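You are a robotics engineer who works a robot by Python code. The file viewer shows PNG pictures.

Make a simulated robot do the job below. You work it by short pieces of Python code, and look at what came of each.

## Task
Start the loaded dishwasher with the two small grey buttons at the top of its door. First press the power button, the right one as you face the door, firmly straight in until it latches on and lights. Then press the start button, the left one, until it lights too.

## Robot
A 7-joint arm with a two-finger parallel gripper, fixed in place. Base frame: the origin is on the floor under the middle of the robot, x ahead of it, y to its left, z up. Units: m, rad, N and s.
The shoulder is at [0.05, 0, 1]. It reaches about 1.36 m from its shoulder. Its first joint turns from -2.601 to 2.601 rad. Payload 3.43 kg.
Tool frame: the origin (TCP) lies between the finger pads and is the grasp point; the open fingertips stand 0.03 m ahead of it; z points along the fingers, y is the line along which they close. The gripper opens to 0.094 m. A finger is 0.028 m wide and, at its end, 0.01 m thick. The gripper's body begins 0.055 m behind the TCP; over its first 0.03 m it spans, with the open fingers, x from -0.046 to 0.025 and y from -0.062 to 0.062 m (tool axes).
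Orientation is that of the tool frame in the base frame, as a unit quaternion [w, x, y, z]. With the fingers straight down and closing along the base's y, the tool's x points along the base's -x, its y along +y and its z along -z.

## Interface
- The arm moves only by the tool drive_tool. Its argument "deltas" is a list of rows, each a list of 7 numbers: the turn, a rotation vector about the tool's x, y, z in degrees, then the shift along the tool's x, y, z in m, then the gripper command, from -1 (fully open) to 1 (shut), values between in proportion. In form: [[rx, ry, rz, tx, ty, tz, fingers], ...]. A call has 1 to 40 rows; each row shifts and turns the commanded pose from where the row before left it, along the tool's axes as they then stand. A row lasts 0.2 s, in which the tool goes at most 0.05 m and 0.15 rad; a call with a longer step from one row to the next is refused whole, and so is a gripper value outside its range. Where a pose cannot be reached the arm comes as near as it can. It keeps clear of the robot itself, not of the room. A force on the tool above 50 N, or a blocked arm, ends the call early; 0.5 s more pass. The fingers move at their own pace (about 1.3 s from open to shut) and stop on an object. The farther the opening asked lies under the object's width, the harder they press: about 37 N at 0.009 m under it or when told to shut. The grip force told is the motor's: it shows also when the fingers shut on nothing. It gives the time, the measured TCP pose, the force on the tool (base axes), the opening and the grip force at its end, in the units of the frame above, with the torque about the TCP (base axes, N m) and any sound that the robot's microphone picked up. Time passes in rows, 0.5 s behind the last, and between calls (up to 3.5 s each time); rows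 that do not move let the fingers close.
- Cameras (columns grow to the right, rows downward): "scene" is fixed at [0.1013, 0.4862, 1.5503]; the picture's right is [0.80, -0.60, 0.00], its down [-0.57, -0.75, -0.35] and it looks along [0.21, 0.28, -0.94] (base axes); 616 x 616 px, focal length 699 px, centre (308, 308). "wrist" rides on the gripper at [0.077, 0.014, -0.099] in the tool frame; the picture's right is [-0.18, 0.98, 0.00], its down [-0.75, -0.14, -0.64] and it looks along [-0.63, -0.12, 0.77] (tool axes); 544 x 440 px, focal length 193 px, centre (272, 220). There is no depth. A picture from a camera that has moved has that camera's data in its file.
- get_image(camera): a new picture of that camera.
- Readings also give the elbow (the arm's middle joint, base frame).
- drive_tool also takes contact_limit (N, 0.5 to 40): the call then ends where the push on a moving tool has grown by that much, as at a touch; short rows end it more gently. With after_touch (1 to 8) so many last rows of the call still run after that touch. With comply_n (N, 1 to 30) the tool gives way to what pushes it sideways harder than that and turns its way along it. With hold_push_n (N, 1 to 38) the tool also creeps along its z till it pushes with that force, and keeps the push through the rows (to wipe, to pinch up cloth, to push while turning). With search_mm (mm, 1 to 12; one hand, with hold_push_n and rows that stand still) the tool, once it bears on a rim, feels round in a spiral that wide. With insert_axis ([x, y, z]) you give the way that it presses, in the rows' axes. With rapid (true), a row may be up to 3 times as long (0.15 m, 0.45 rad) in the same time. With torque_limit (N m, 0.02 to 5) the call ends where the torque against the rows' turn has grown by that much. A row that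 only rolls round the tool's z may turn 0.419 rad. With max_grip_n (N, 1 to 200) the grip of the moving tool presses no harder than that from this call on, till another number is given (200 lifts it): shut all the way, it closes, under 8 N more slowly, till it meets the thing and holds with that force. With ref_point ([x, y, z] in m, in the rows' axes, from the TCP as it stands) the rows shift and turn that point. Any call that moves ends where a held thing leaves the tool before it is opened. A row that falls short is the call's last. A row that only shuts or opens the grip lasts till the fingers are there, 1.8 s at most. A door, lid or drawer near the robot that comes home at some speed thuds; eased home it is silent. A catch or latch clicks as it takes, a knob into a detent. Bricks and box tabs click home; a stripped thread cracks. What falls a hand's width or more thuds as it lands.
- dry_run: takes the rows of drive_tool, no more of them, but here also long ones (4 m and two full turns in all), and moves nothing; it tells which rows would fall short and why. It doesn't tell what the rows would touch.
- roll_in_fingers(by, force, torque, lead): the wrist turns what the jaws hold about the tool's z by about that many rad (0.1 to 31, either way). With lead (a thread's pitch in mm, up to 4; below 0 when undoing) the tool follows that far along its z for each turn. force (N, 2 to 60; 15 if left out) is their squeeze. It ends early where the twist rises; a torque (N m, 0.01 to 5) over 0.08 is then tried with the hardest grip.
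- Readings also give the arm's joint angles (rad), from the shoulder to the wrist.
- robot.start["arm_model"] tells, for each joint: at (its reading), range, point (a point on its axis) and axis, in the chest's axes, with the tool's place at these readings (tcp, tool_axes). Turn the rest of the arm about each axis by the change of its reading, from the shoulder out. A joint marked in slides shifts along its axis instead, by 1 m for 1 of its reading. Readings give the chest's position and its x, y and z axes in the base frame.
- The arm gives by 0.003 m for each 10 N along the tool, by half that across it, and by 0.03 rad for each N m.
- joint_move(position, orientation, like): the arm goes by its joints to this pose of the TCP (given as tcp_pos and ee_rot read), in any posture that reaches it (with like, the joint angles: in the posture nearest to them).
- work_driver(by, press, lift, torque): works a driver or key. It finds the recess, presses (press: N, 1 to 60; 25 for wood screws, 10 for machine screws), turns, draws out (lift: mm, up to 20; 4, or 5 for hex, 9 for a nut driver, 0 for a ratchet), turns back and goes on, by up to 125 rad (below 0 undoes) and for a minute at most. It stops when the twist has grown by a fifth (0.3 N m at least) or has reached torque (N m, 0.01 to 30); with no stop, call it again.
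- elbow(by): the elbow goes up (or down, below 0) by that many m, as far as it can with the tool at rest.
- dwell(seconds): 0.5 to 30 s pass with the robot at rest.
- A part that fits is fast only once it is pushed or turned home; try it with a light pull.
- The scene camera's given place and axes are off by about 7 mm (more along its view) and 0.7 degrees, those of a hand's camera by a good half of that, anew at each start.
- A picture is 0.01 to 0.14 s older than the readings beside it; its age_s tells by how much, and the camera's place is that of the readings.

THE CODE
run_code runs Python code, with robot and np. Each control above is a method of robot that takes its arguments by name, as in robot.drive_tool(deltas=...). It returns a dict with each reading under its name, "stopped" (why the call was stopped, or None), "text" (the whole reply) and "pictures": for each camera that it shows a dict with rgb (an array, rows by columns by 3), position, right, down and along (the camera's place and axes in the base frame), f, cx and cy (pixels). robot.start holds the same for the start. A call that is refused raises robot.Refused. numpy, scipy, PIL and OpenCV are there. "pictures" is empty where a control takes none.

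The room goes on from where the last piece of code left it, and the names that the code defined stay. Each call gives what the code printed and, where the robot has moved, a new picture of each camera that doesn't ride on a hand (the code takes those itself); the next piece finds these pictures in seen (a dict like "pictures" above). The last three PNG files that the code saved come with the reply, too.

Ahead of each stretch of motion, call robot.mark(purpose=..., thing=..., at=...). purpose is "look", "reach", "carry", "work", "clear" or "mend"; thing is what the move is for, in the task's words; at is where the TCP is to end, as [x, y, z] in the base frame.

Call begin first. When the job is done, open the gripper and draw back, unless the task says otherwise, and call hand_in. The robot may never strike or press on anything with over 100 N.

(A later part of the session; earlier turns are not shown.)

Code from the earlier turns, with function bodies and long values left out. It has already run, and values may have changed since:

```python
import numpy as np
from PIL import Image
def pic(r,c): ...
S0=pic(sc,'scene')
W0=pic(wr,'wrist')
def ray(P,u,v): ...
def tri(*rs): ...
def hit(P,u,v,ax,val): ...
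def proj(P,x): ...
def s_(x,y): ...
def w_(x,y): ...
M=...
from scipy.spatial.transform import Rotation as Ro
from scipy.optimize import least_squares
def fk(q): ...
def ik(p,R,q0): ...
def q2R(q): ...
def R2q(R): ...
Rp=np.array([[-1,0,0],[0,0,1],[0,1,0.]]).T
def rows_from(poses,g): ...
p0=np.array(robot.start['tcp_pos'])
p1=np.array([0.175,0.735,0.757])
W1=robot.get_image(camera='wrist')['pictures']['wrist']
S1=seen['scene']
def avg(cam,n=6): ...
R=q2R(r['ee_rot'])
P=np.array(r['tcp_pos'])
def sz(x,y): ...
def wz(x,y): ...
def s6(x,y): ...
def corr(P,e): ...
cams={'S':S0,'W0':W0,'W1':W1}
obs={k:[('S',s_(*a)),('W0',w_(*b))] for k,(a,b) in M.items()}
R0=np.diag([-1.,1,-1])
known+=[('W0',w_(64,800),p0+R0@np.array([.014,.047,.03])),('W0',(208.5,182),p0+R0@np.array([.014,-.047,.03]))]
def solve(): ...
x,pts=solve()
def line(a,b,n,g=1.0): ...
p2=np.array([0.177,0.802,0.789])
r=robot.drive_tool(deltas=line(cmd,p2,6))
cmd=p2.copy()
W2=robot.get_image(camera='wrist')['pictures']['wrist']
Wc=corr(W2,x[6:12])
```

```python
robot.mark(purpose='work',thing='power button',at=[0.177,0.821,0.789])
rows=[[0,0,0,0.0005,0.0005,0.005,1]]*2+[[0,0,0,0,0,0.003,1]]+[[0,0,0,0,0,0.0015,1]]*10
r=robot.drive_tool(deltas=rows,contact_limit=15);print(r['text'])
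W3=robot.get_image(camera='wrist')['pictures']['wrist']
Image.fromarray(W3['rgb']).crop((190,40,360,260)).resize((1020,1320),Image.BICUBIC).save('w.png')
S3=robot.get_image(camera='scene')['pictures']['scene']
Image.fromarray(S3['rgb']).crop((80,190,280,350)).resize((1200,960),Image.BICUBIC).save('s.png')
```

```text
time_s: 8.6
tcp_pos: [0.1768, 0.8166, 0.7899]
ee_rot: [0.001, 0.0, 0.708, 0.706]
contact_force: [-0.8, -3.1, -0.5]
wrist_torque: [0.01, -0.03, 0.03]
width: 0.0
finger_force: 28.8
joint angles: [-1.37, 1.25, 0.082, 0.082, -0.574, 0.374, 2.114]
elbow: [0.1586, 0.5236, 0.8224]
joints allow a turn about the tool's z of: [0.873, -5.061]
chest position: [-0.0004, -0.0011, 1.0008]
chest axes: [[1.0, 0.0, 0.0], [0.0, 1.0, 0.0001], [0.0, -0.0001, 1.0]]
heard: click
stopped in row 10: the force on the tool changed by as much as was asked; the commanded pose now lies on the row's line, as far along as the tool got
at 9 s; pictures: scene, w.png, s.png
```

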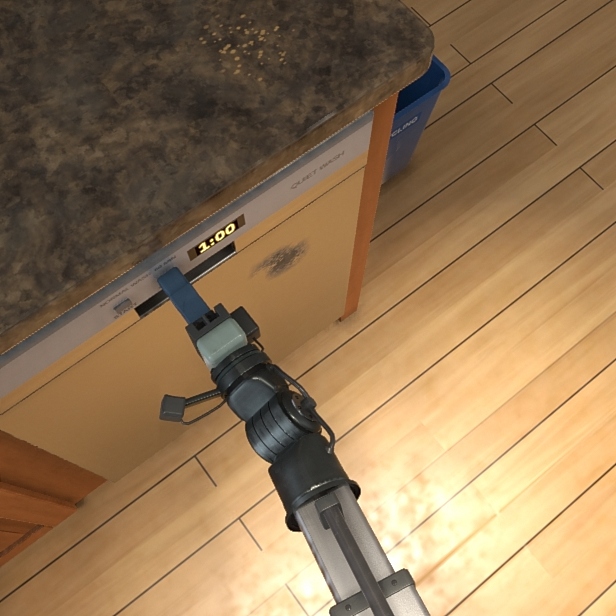

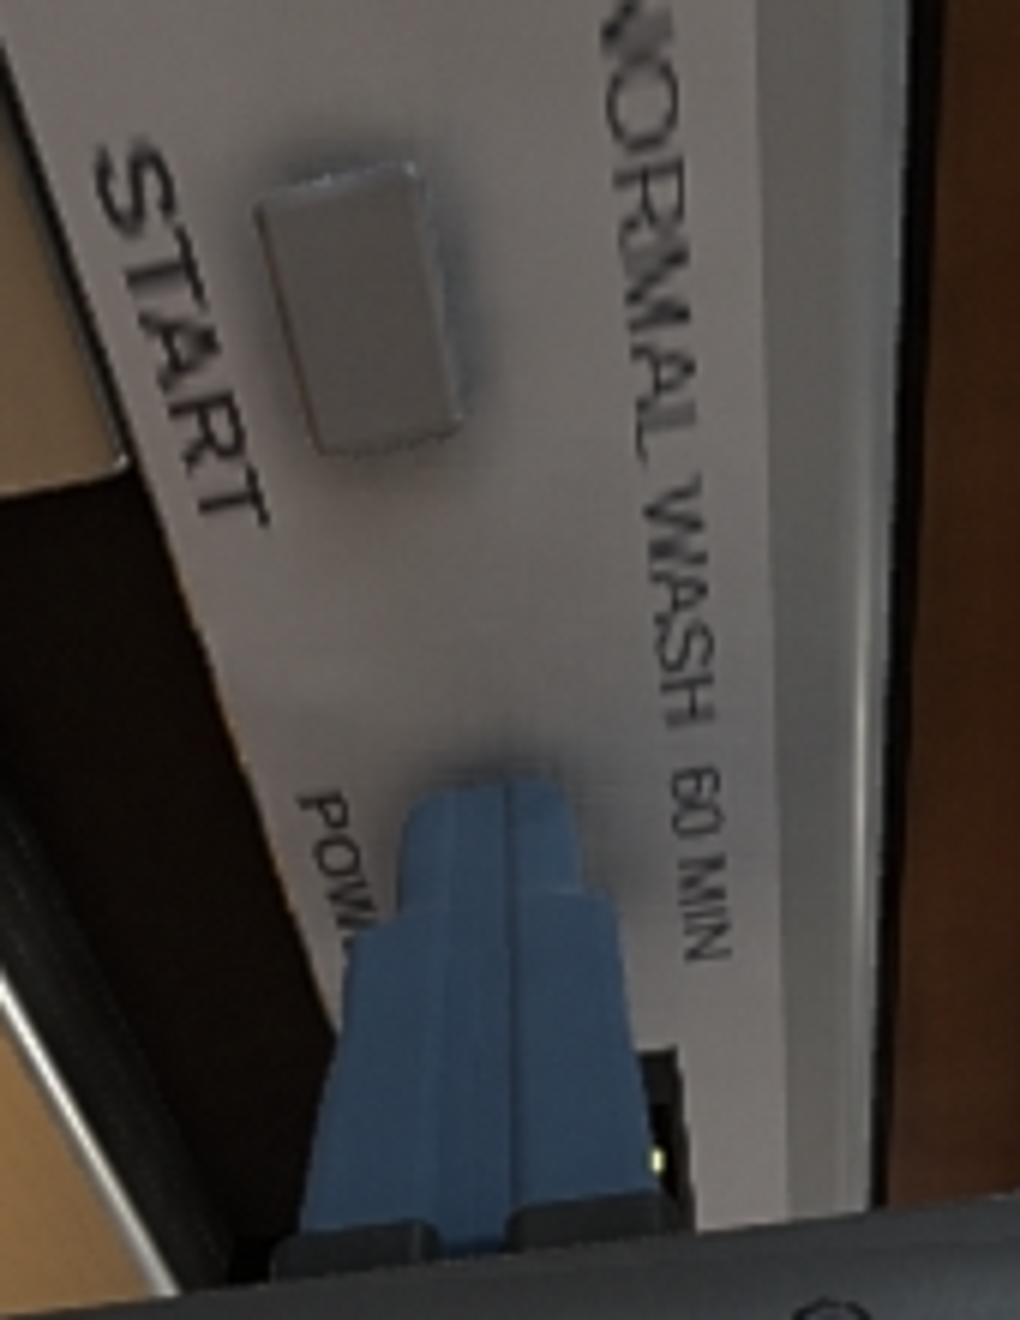

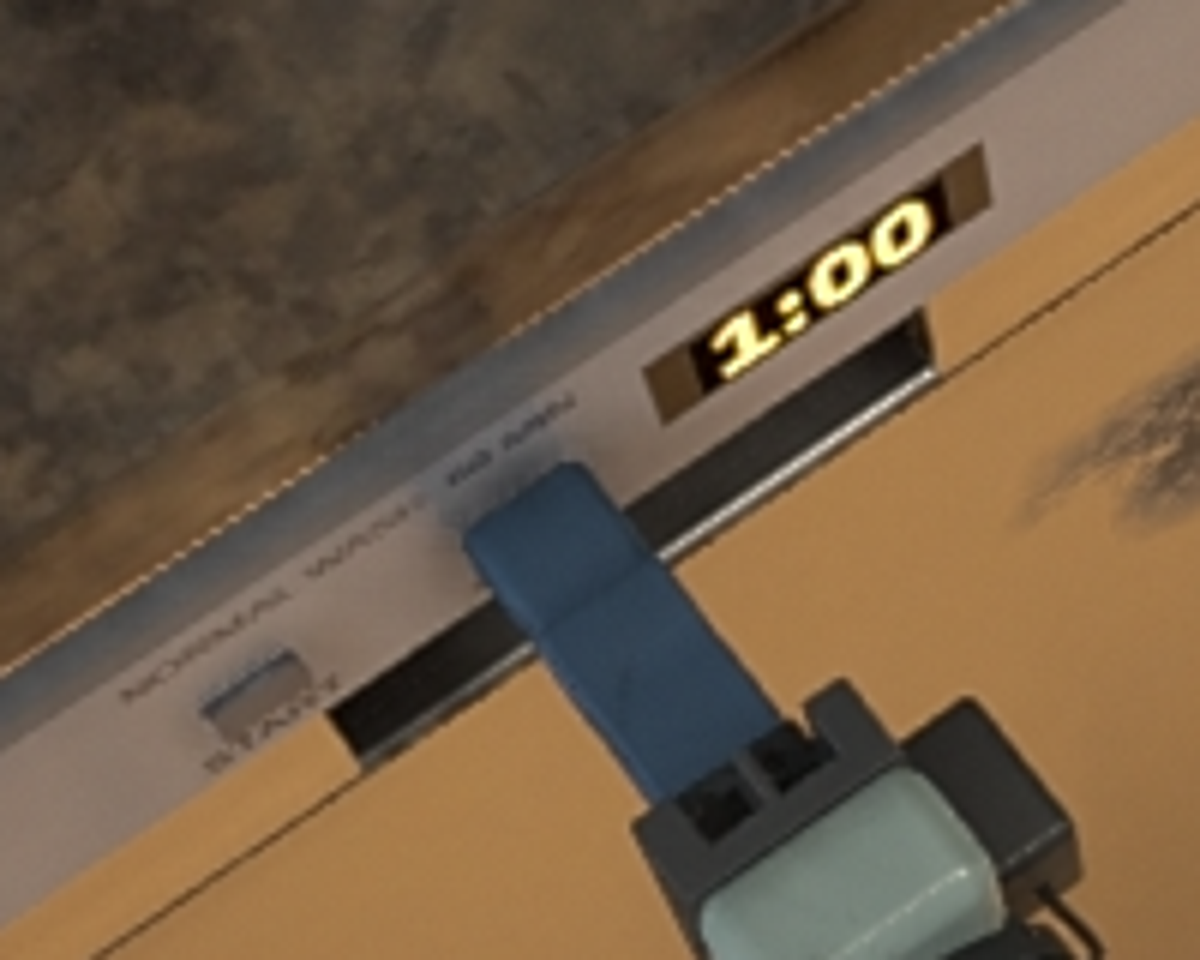

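```python
robot.mark(purpose='reach',thing='start button',at=[0.1128,0.801,0.789])
rows=[[0,0,0,0,0,-0.006,1],[0,0,0,0.003,0,-0.008,1],[0,0,0,0.014,0,-0.004,1],[0,0,0,0.022,-0.0005,0,1],[0,0,0,0.018,0,0,1],[0,0,0,0.007,0,0.002,1]]
r=robot.drive_tool(deltas=rows);print(r['text'])
W4=robot.get_image(camera='wrist')['pictures']['wrist']
Image.fromarray(W4['rgb']).crop((190,40,360,260)).resize((1020,1320),Image.BICUBIC).save('w.png')
S4=robot.get_image(camera='scene')['pictures']['scene']
Image.fromarray(S4['rgb']).crop((80,190,280,350)).resize((1200,960),Image.BICUBIC).save('s.png')
```

```text
time_s: 10.2
tcp_pos: [0.1112, 0.8013, 0.7891]
ee_rot: [0.002, 0.001, 0.708, 0.706]
contact_force: [0.1, -0.3, 0.8]
wrist_torque: [-0.02, 0.02, -0.03]
width: 0.0
finger_force: 29.2
joint angles: [-1.47, 1.237, 0.07, 0.07, -0.291, 0.344, 1.847]
elbow: [0.103, 0.5082, 0.8218]
joints allow a turn about the tool's z of: [1.047, -4.887]
chest position: [-0.0004, -0.0011, 1.0008]
chest axes: [[1.0, 0.0, 0.0], [0.0, 1.0, 0.0], [0.0, 0.0, 1.0]]
at 10 s; pictures: scene, w.png, s.png
```

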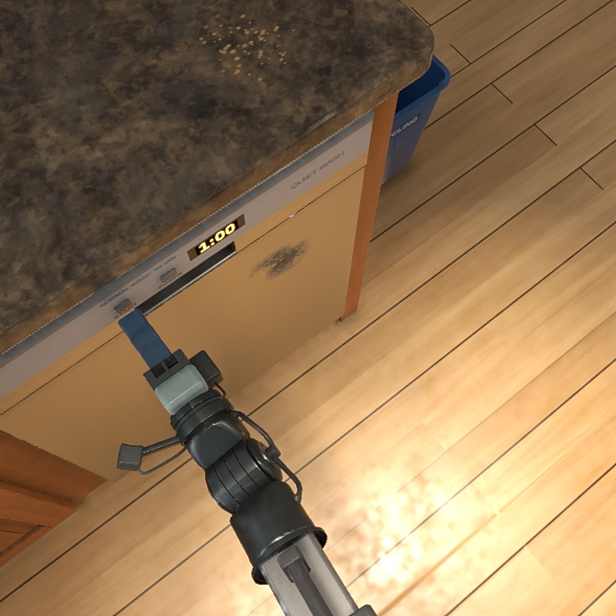

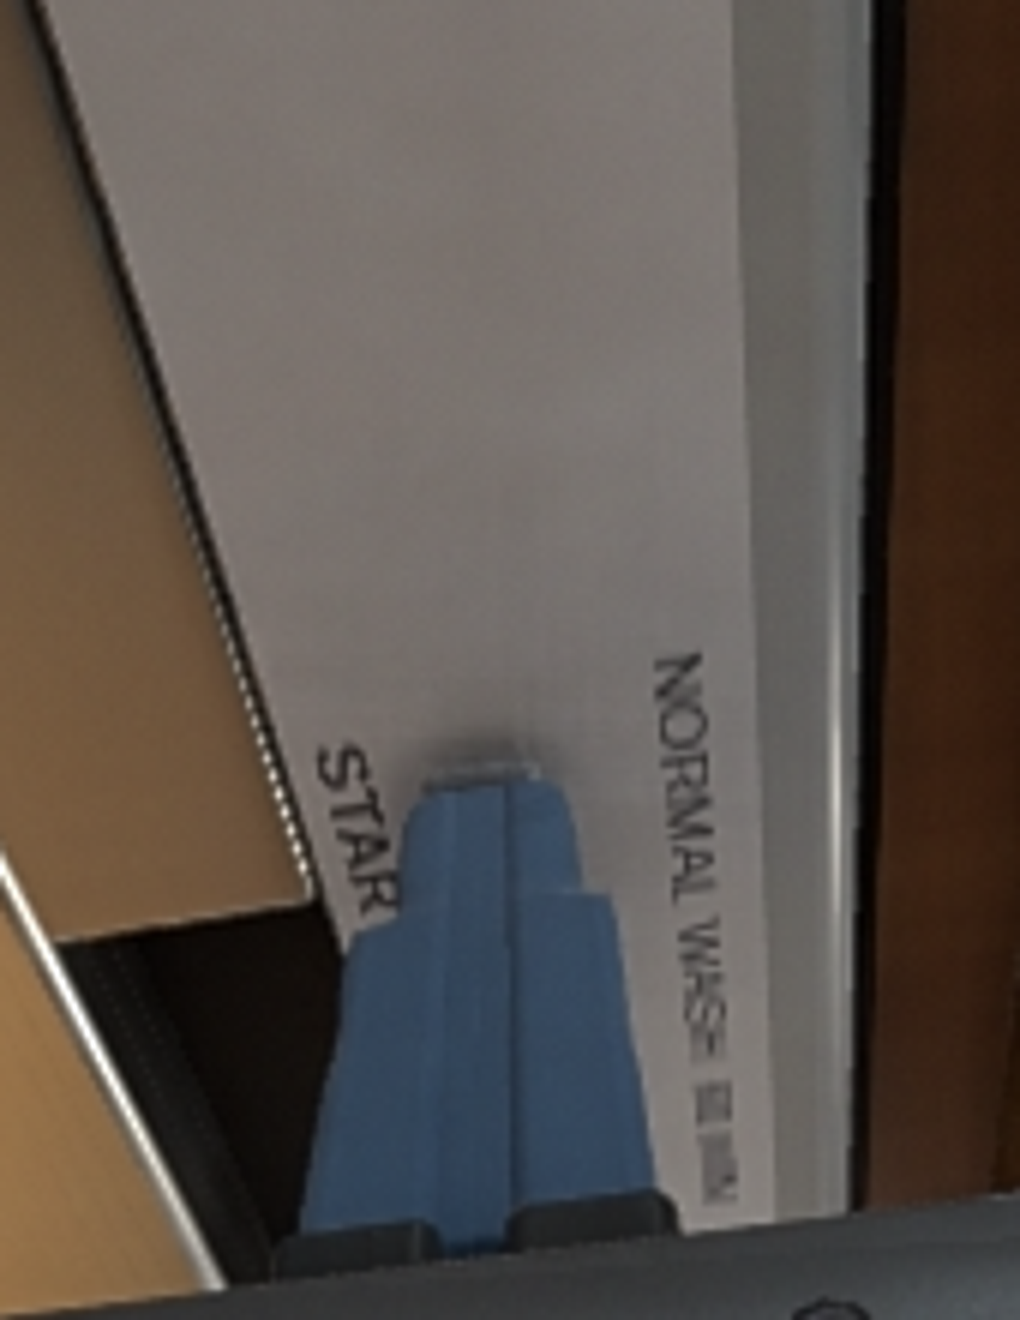

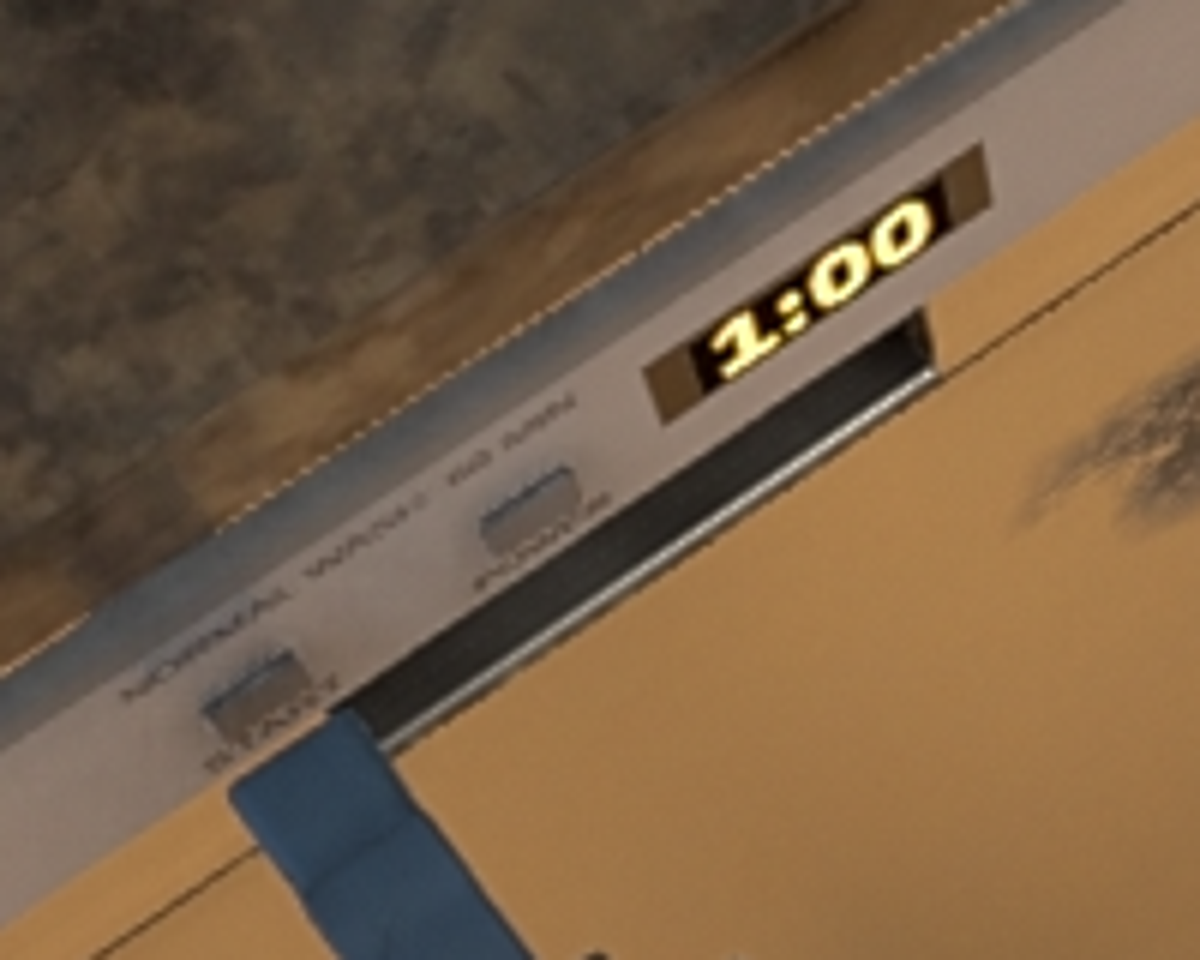

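```python
print('power face before/after',S0['rgb'][275:279,166:172].mean((0,1)),S4['rgb'][275:279,166:172].mean((0,1)))
robot.mark(purpose='work',thing='start button',at=[0.1125,0.819,0.789])
rows=[[0,0,0,-0.0005,0,0.005,1]]*2+[[0,0,0,0,0,0.003,1]]+[[0,0,0,0,0,0.0015,1]]*10
r=robot.drive_tool(deltas=rows,contact_limit=15);print(r['text'])
W5=robot.get_image(camera='wrist')['pictures']['wrist']
Image.fromarray(W5['rgb']).crop((190,40,360,260)).resize((1020,1320),Image.BICUBIC).save('w.png')
S5=robot.get_image(camera='scene')['pictures']['scene']
Image.fromarray(S5['rgb']).crop((80,190,280,350)).resize((1200,960),Image.BICUBIC).save('s.png')
```

```text
power face before/after [104.625   90.125   79.2083] [101.9583  88.4583  78.9583]
time_s: 12.9
tcp_pos: [0.1122, 0.8168, 0.7889]
ee_rot: [0.0, 0.0, 0.708, 0.706]
contact_force: [-0.4, -2.4, 0.6]
wrist_torque: [0.05, -0.01, 0.02]
width: 0.0
finger_force: 29.1
joint angles: [-1.47, 1.244, 0.077, 0.077, -0.304, 0.337, 1.859]
elbow: [0.1039, 0.5228, 0.8233]
joints allow a turn about the tool's z of: [1.047, -4.887]
chest position: [-0.0004, -0.0012, 1.0008]
chest axes: [[1.0, 0.0, 0.0], [0.0, 1.0, 0.0001], [0.0, -0.0001, 1.0]]
heard: click
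stopped in row 11: the force on the tool changed by as much as was asked; the commanded pose now lies on the row's line, as far along as the tool got
at 13 s; pictures: scene, w.png, s.png
```

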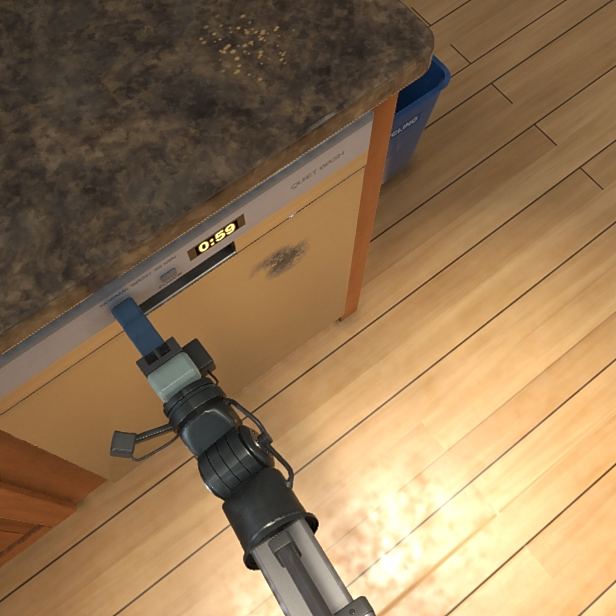

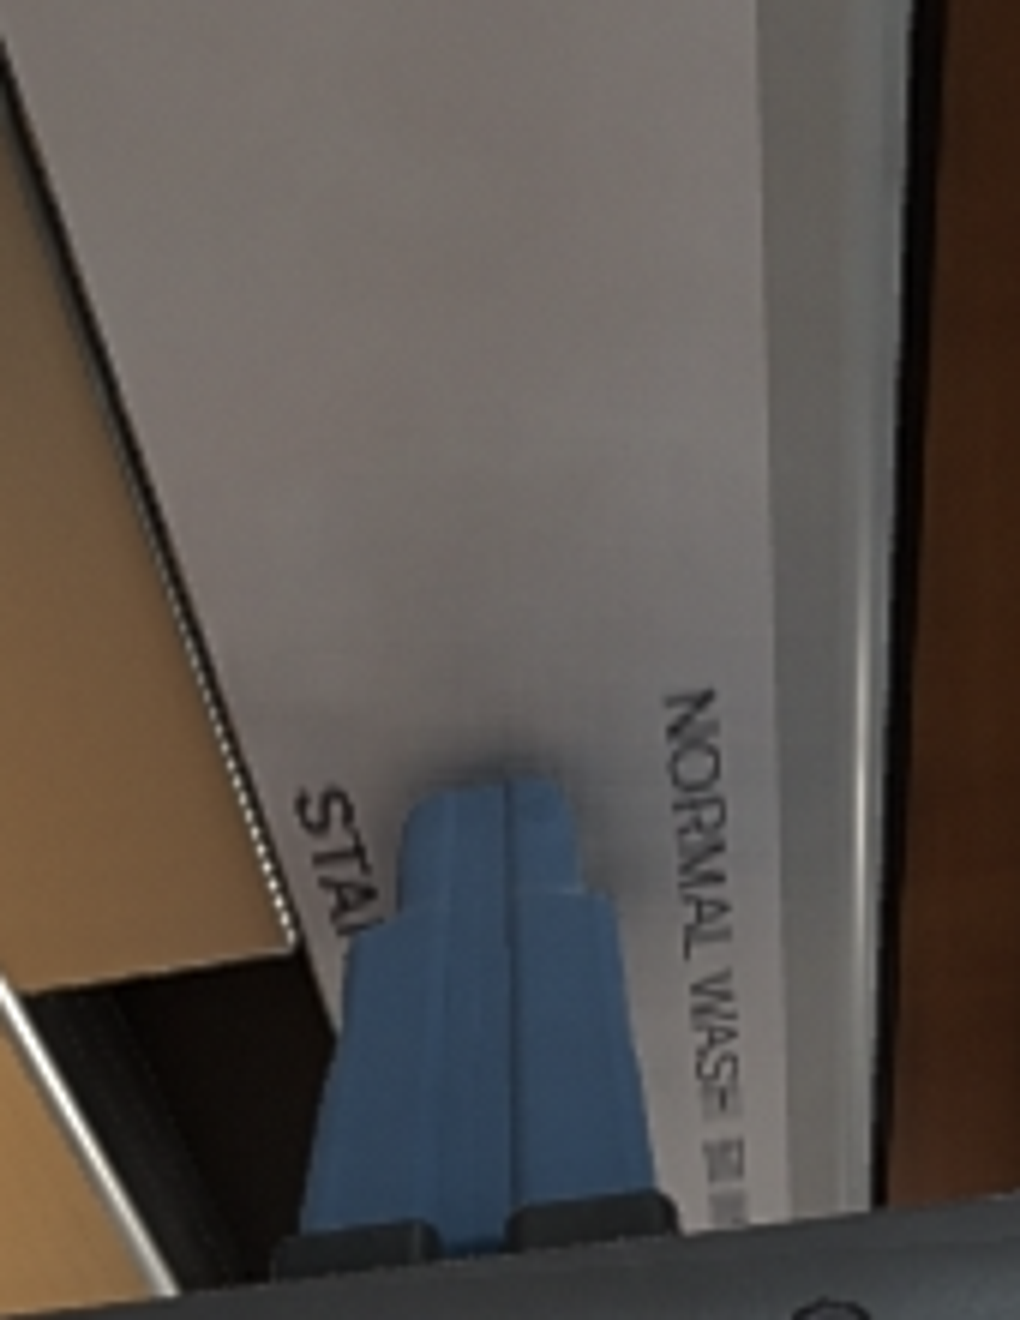

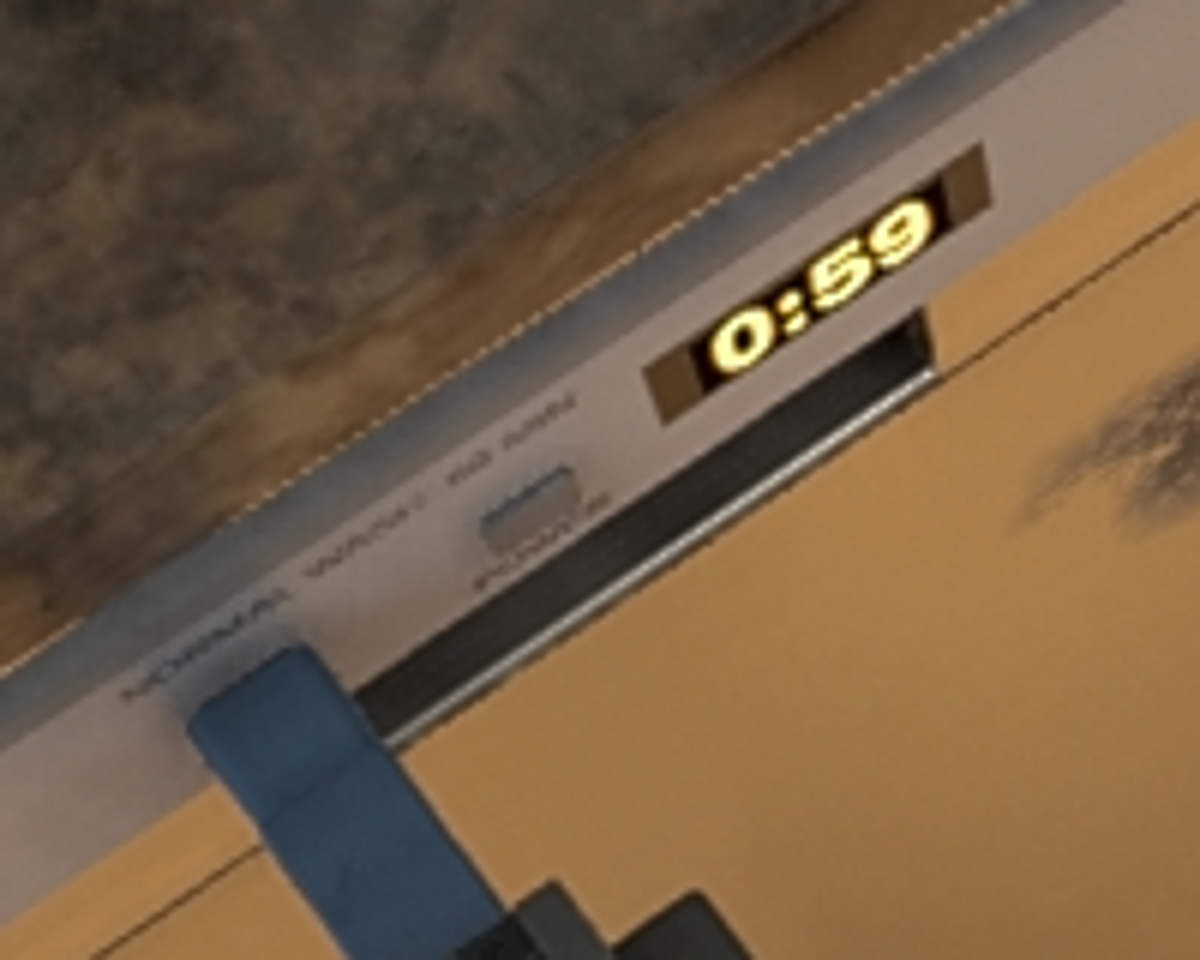

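```python
a=np.array(r['tcp_pos']);b=a+[0,-0.14,0]
robot.mark(purpose='clear',thing='start button',at=b.tolist())
rows=line(a,b,9,g=[1,1]+[-1]*7)
r=robot.drive_tool(deltas=rows);print(r['text'])
W6=robot.get_image(camera='wrist')['pictures']['wrist']
Image.fromarray(W6['rgb']).resize((1088,880),Image.BICUBIC).save('w.png')
S6=robot.get_image(camera='scene')['pictures']['scene']
Image.fromarray(S6['rgb']).crop((80,190,280,350)).resize((1200,960),Image.BICUBIC).save('s.png')
```

```text
time_s: 15.0
tcp_pos: [0.1126, 0.6768, 0.7907]
ee_rot: [0.0, 0.0, 0.708, 0.707]
contact_force: [-0.3, -0.5, 0.7]
wrist_torque: [-0.04, 0.0, -0.01]
width: 0.0938
finger_force: 0.0
joint angles: [-1.44, 1.159, 0.012, 0.012, -0.314, 0.429, 1.857]
elbow: [0.1008, 0.386, 0.8303]
joints allow a turn about the tool's z of: [1.047, -4.887]
chest position: [-0.0004, -0.0011, 1.0008]
chest axes: [[1.0, 0.0, 0.0], [0.0, 1.0, 0.0], [0.0, 0.0, 1.0]]
at 17 s; pictures: scene, w.png, s.png
```

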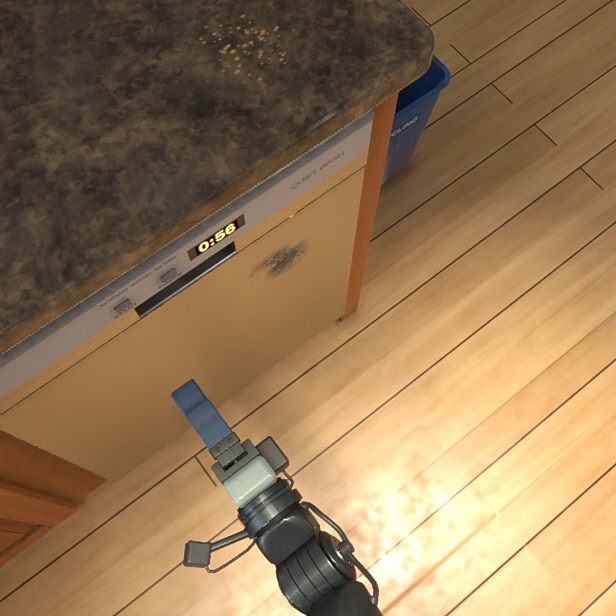

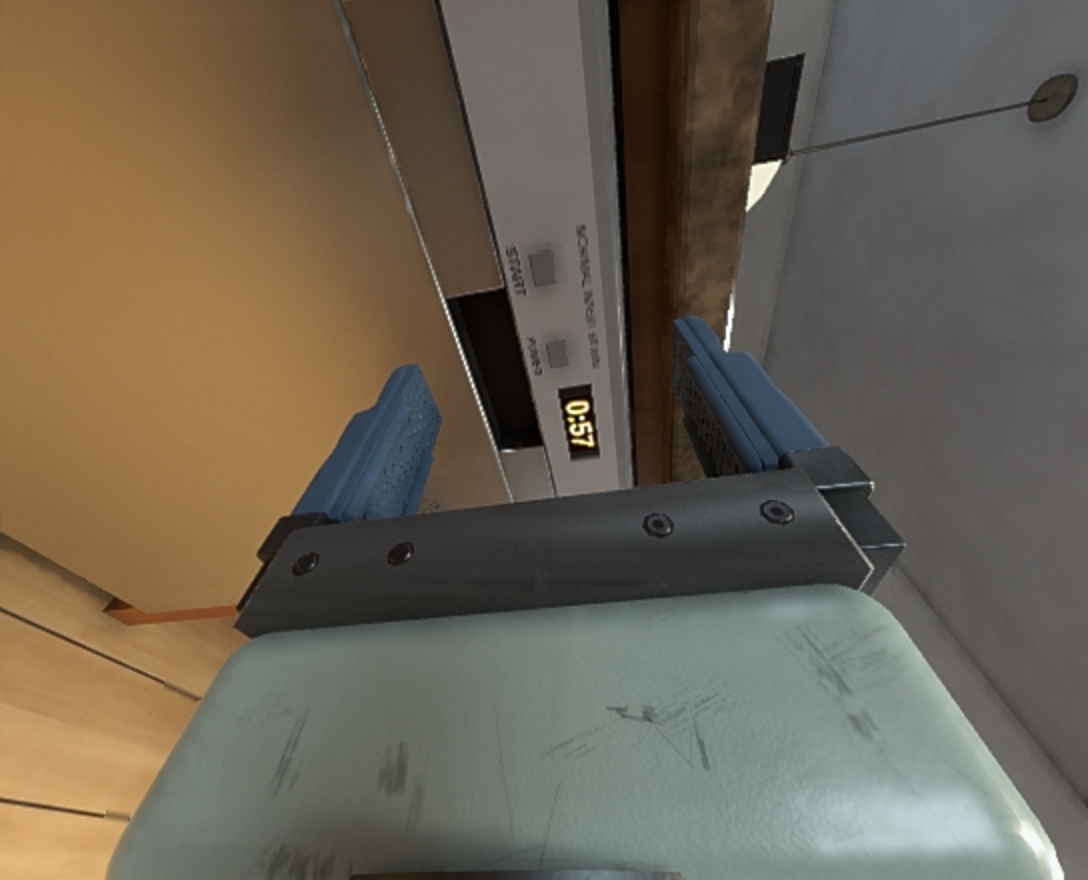

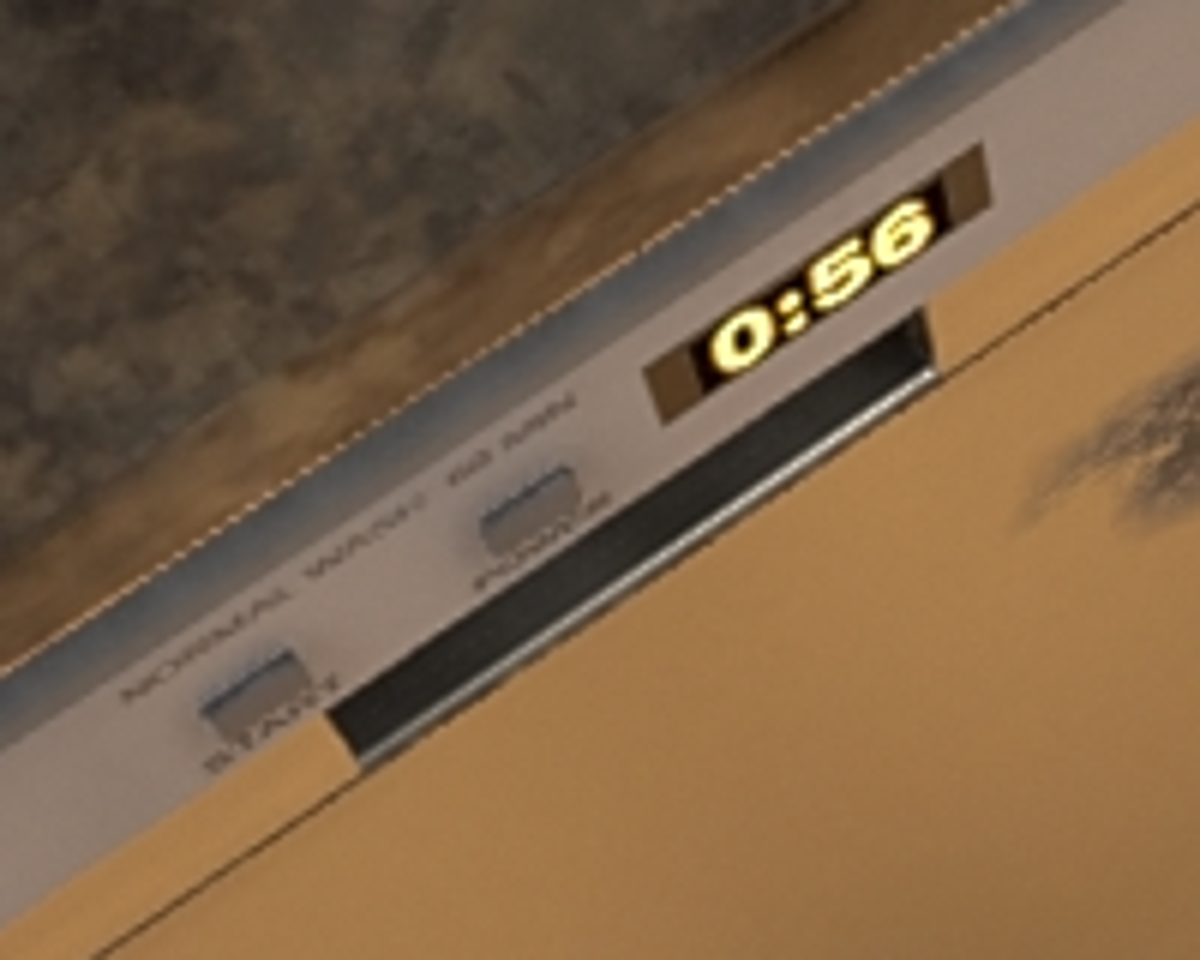

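Request:
hand_in()

```text
Handed in.
```

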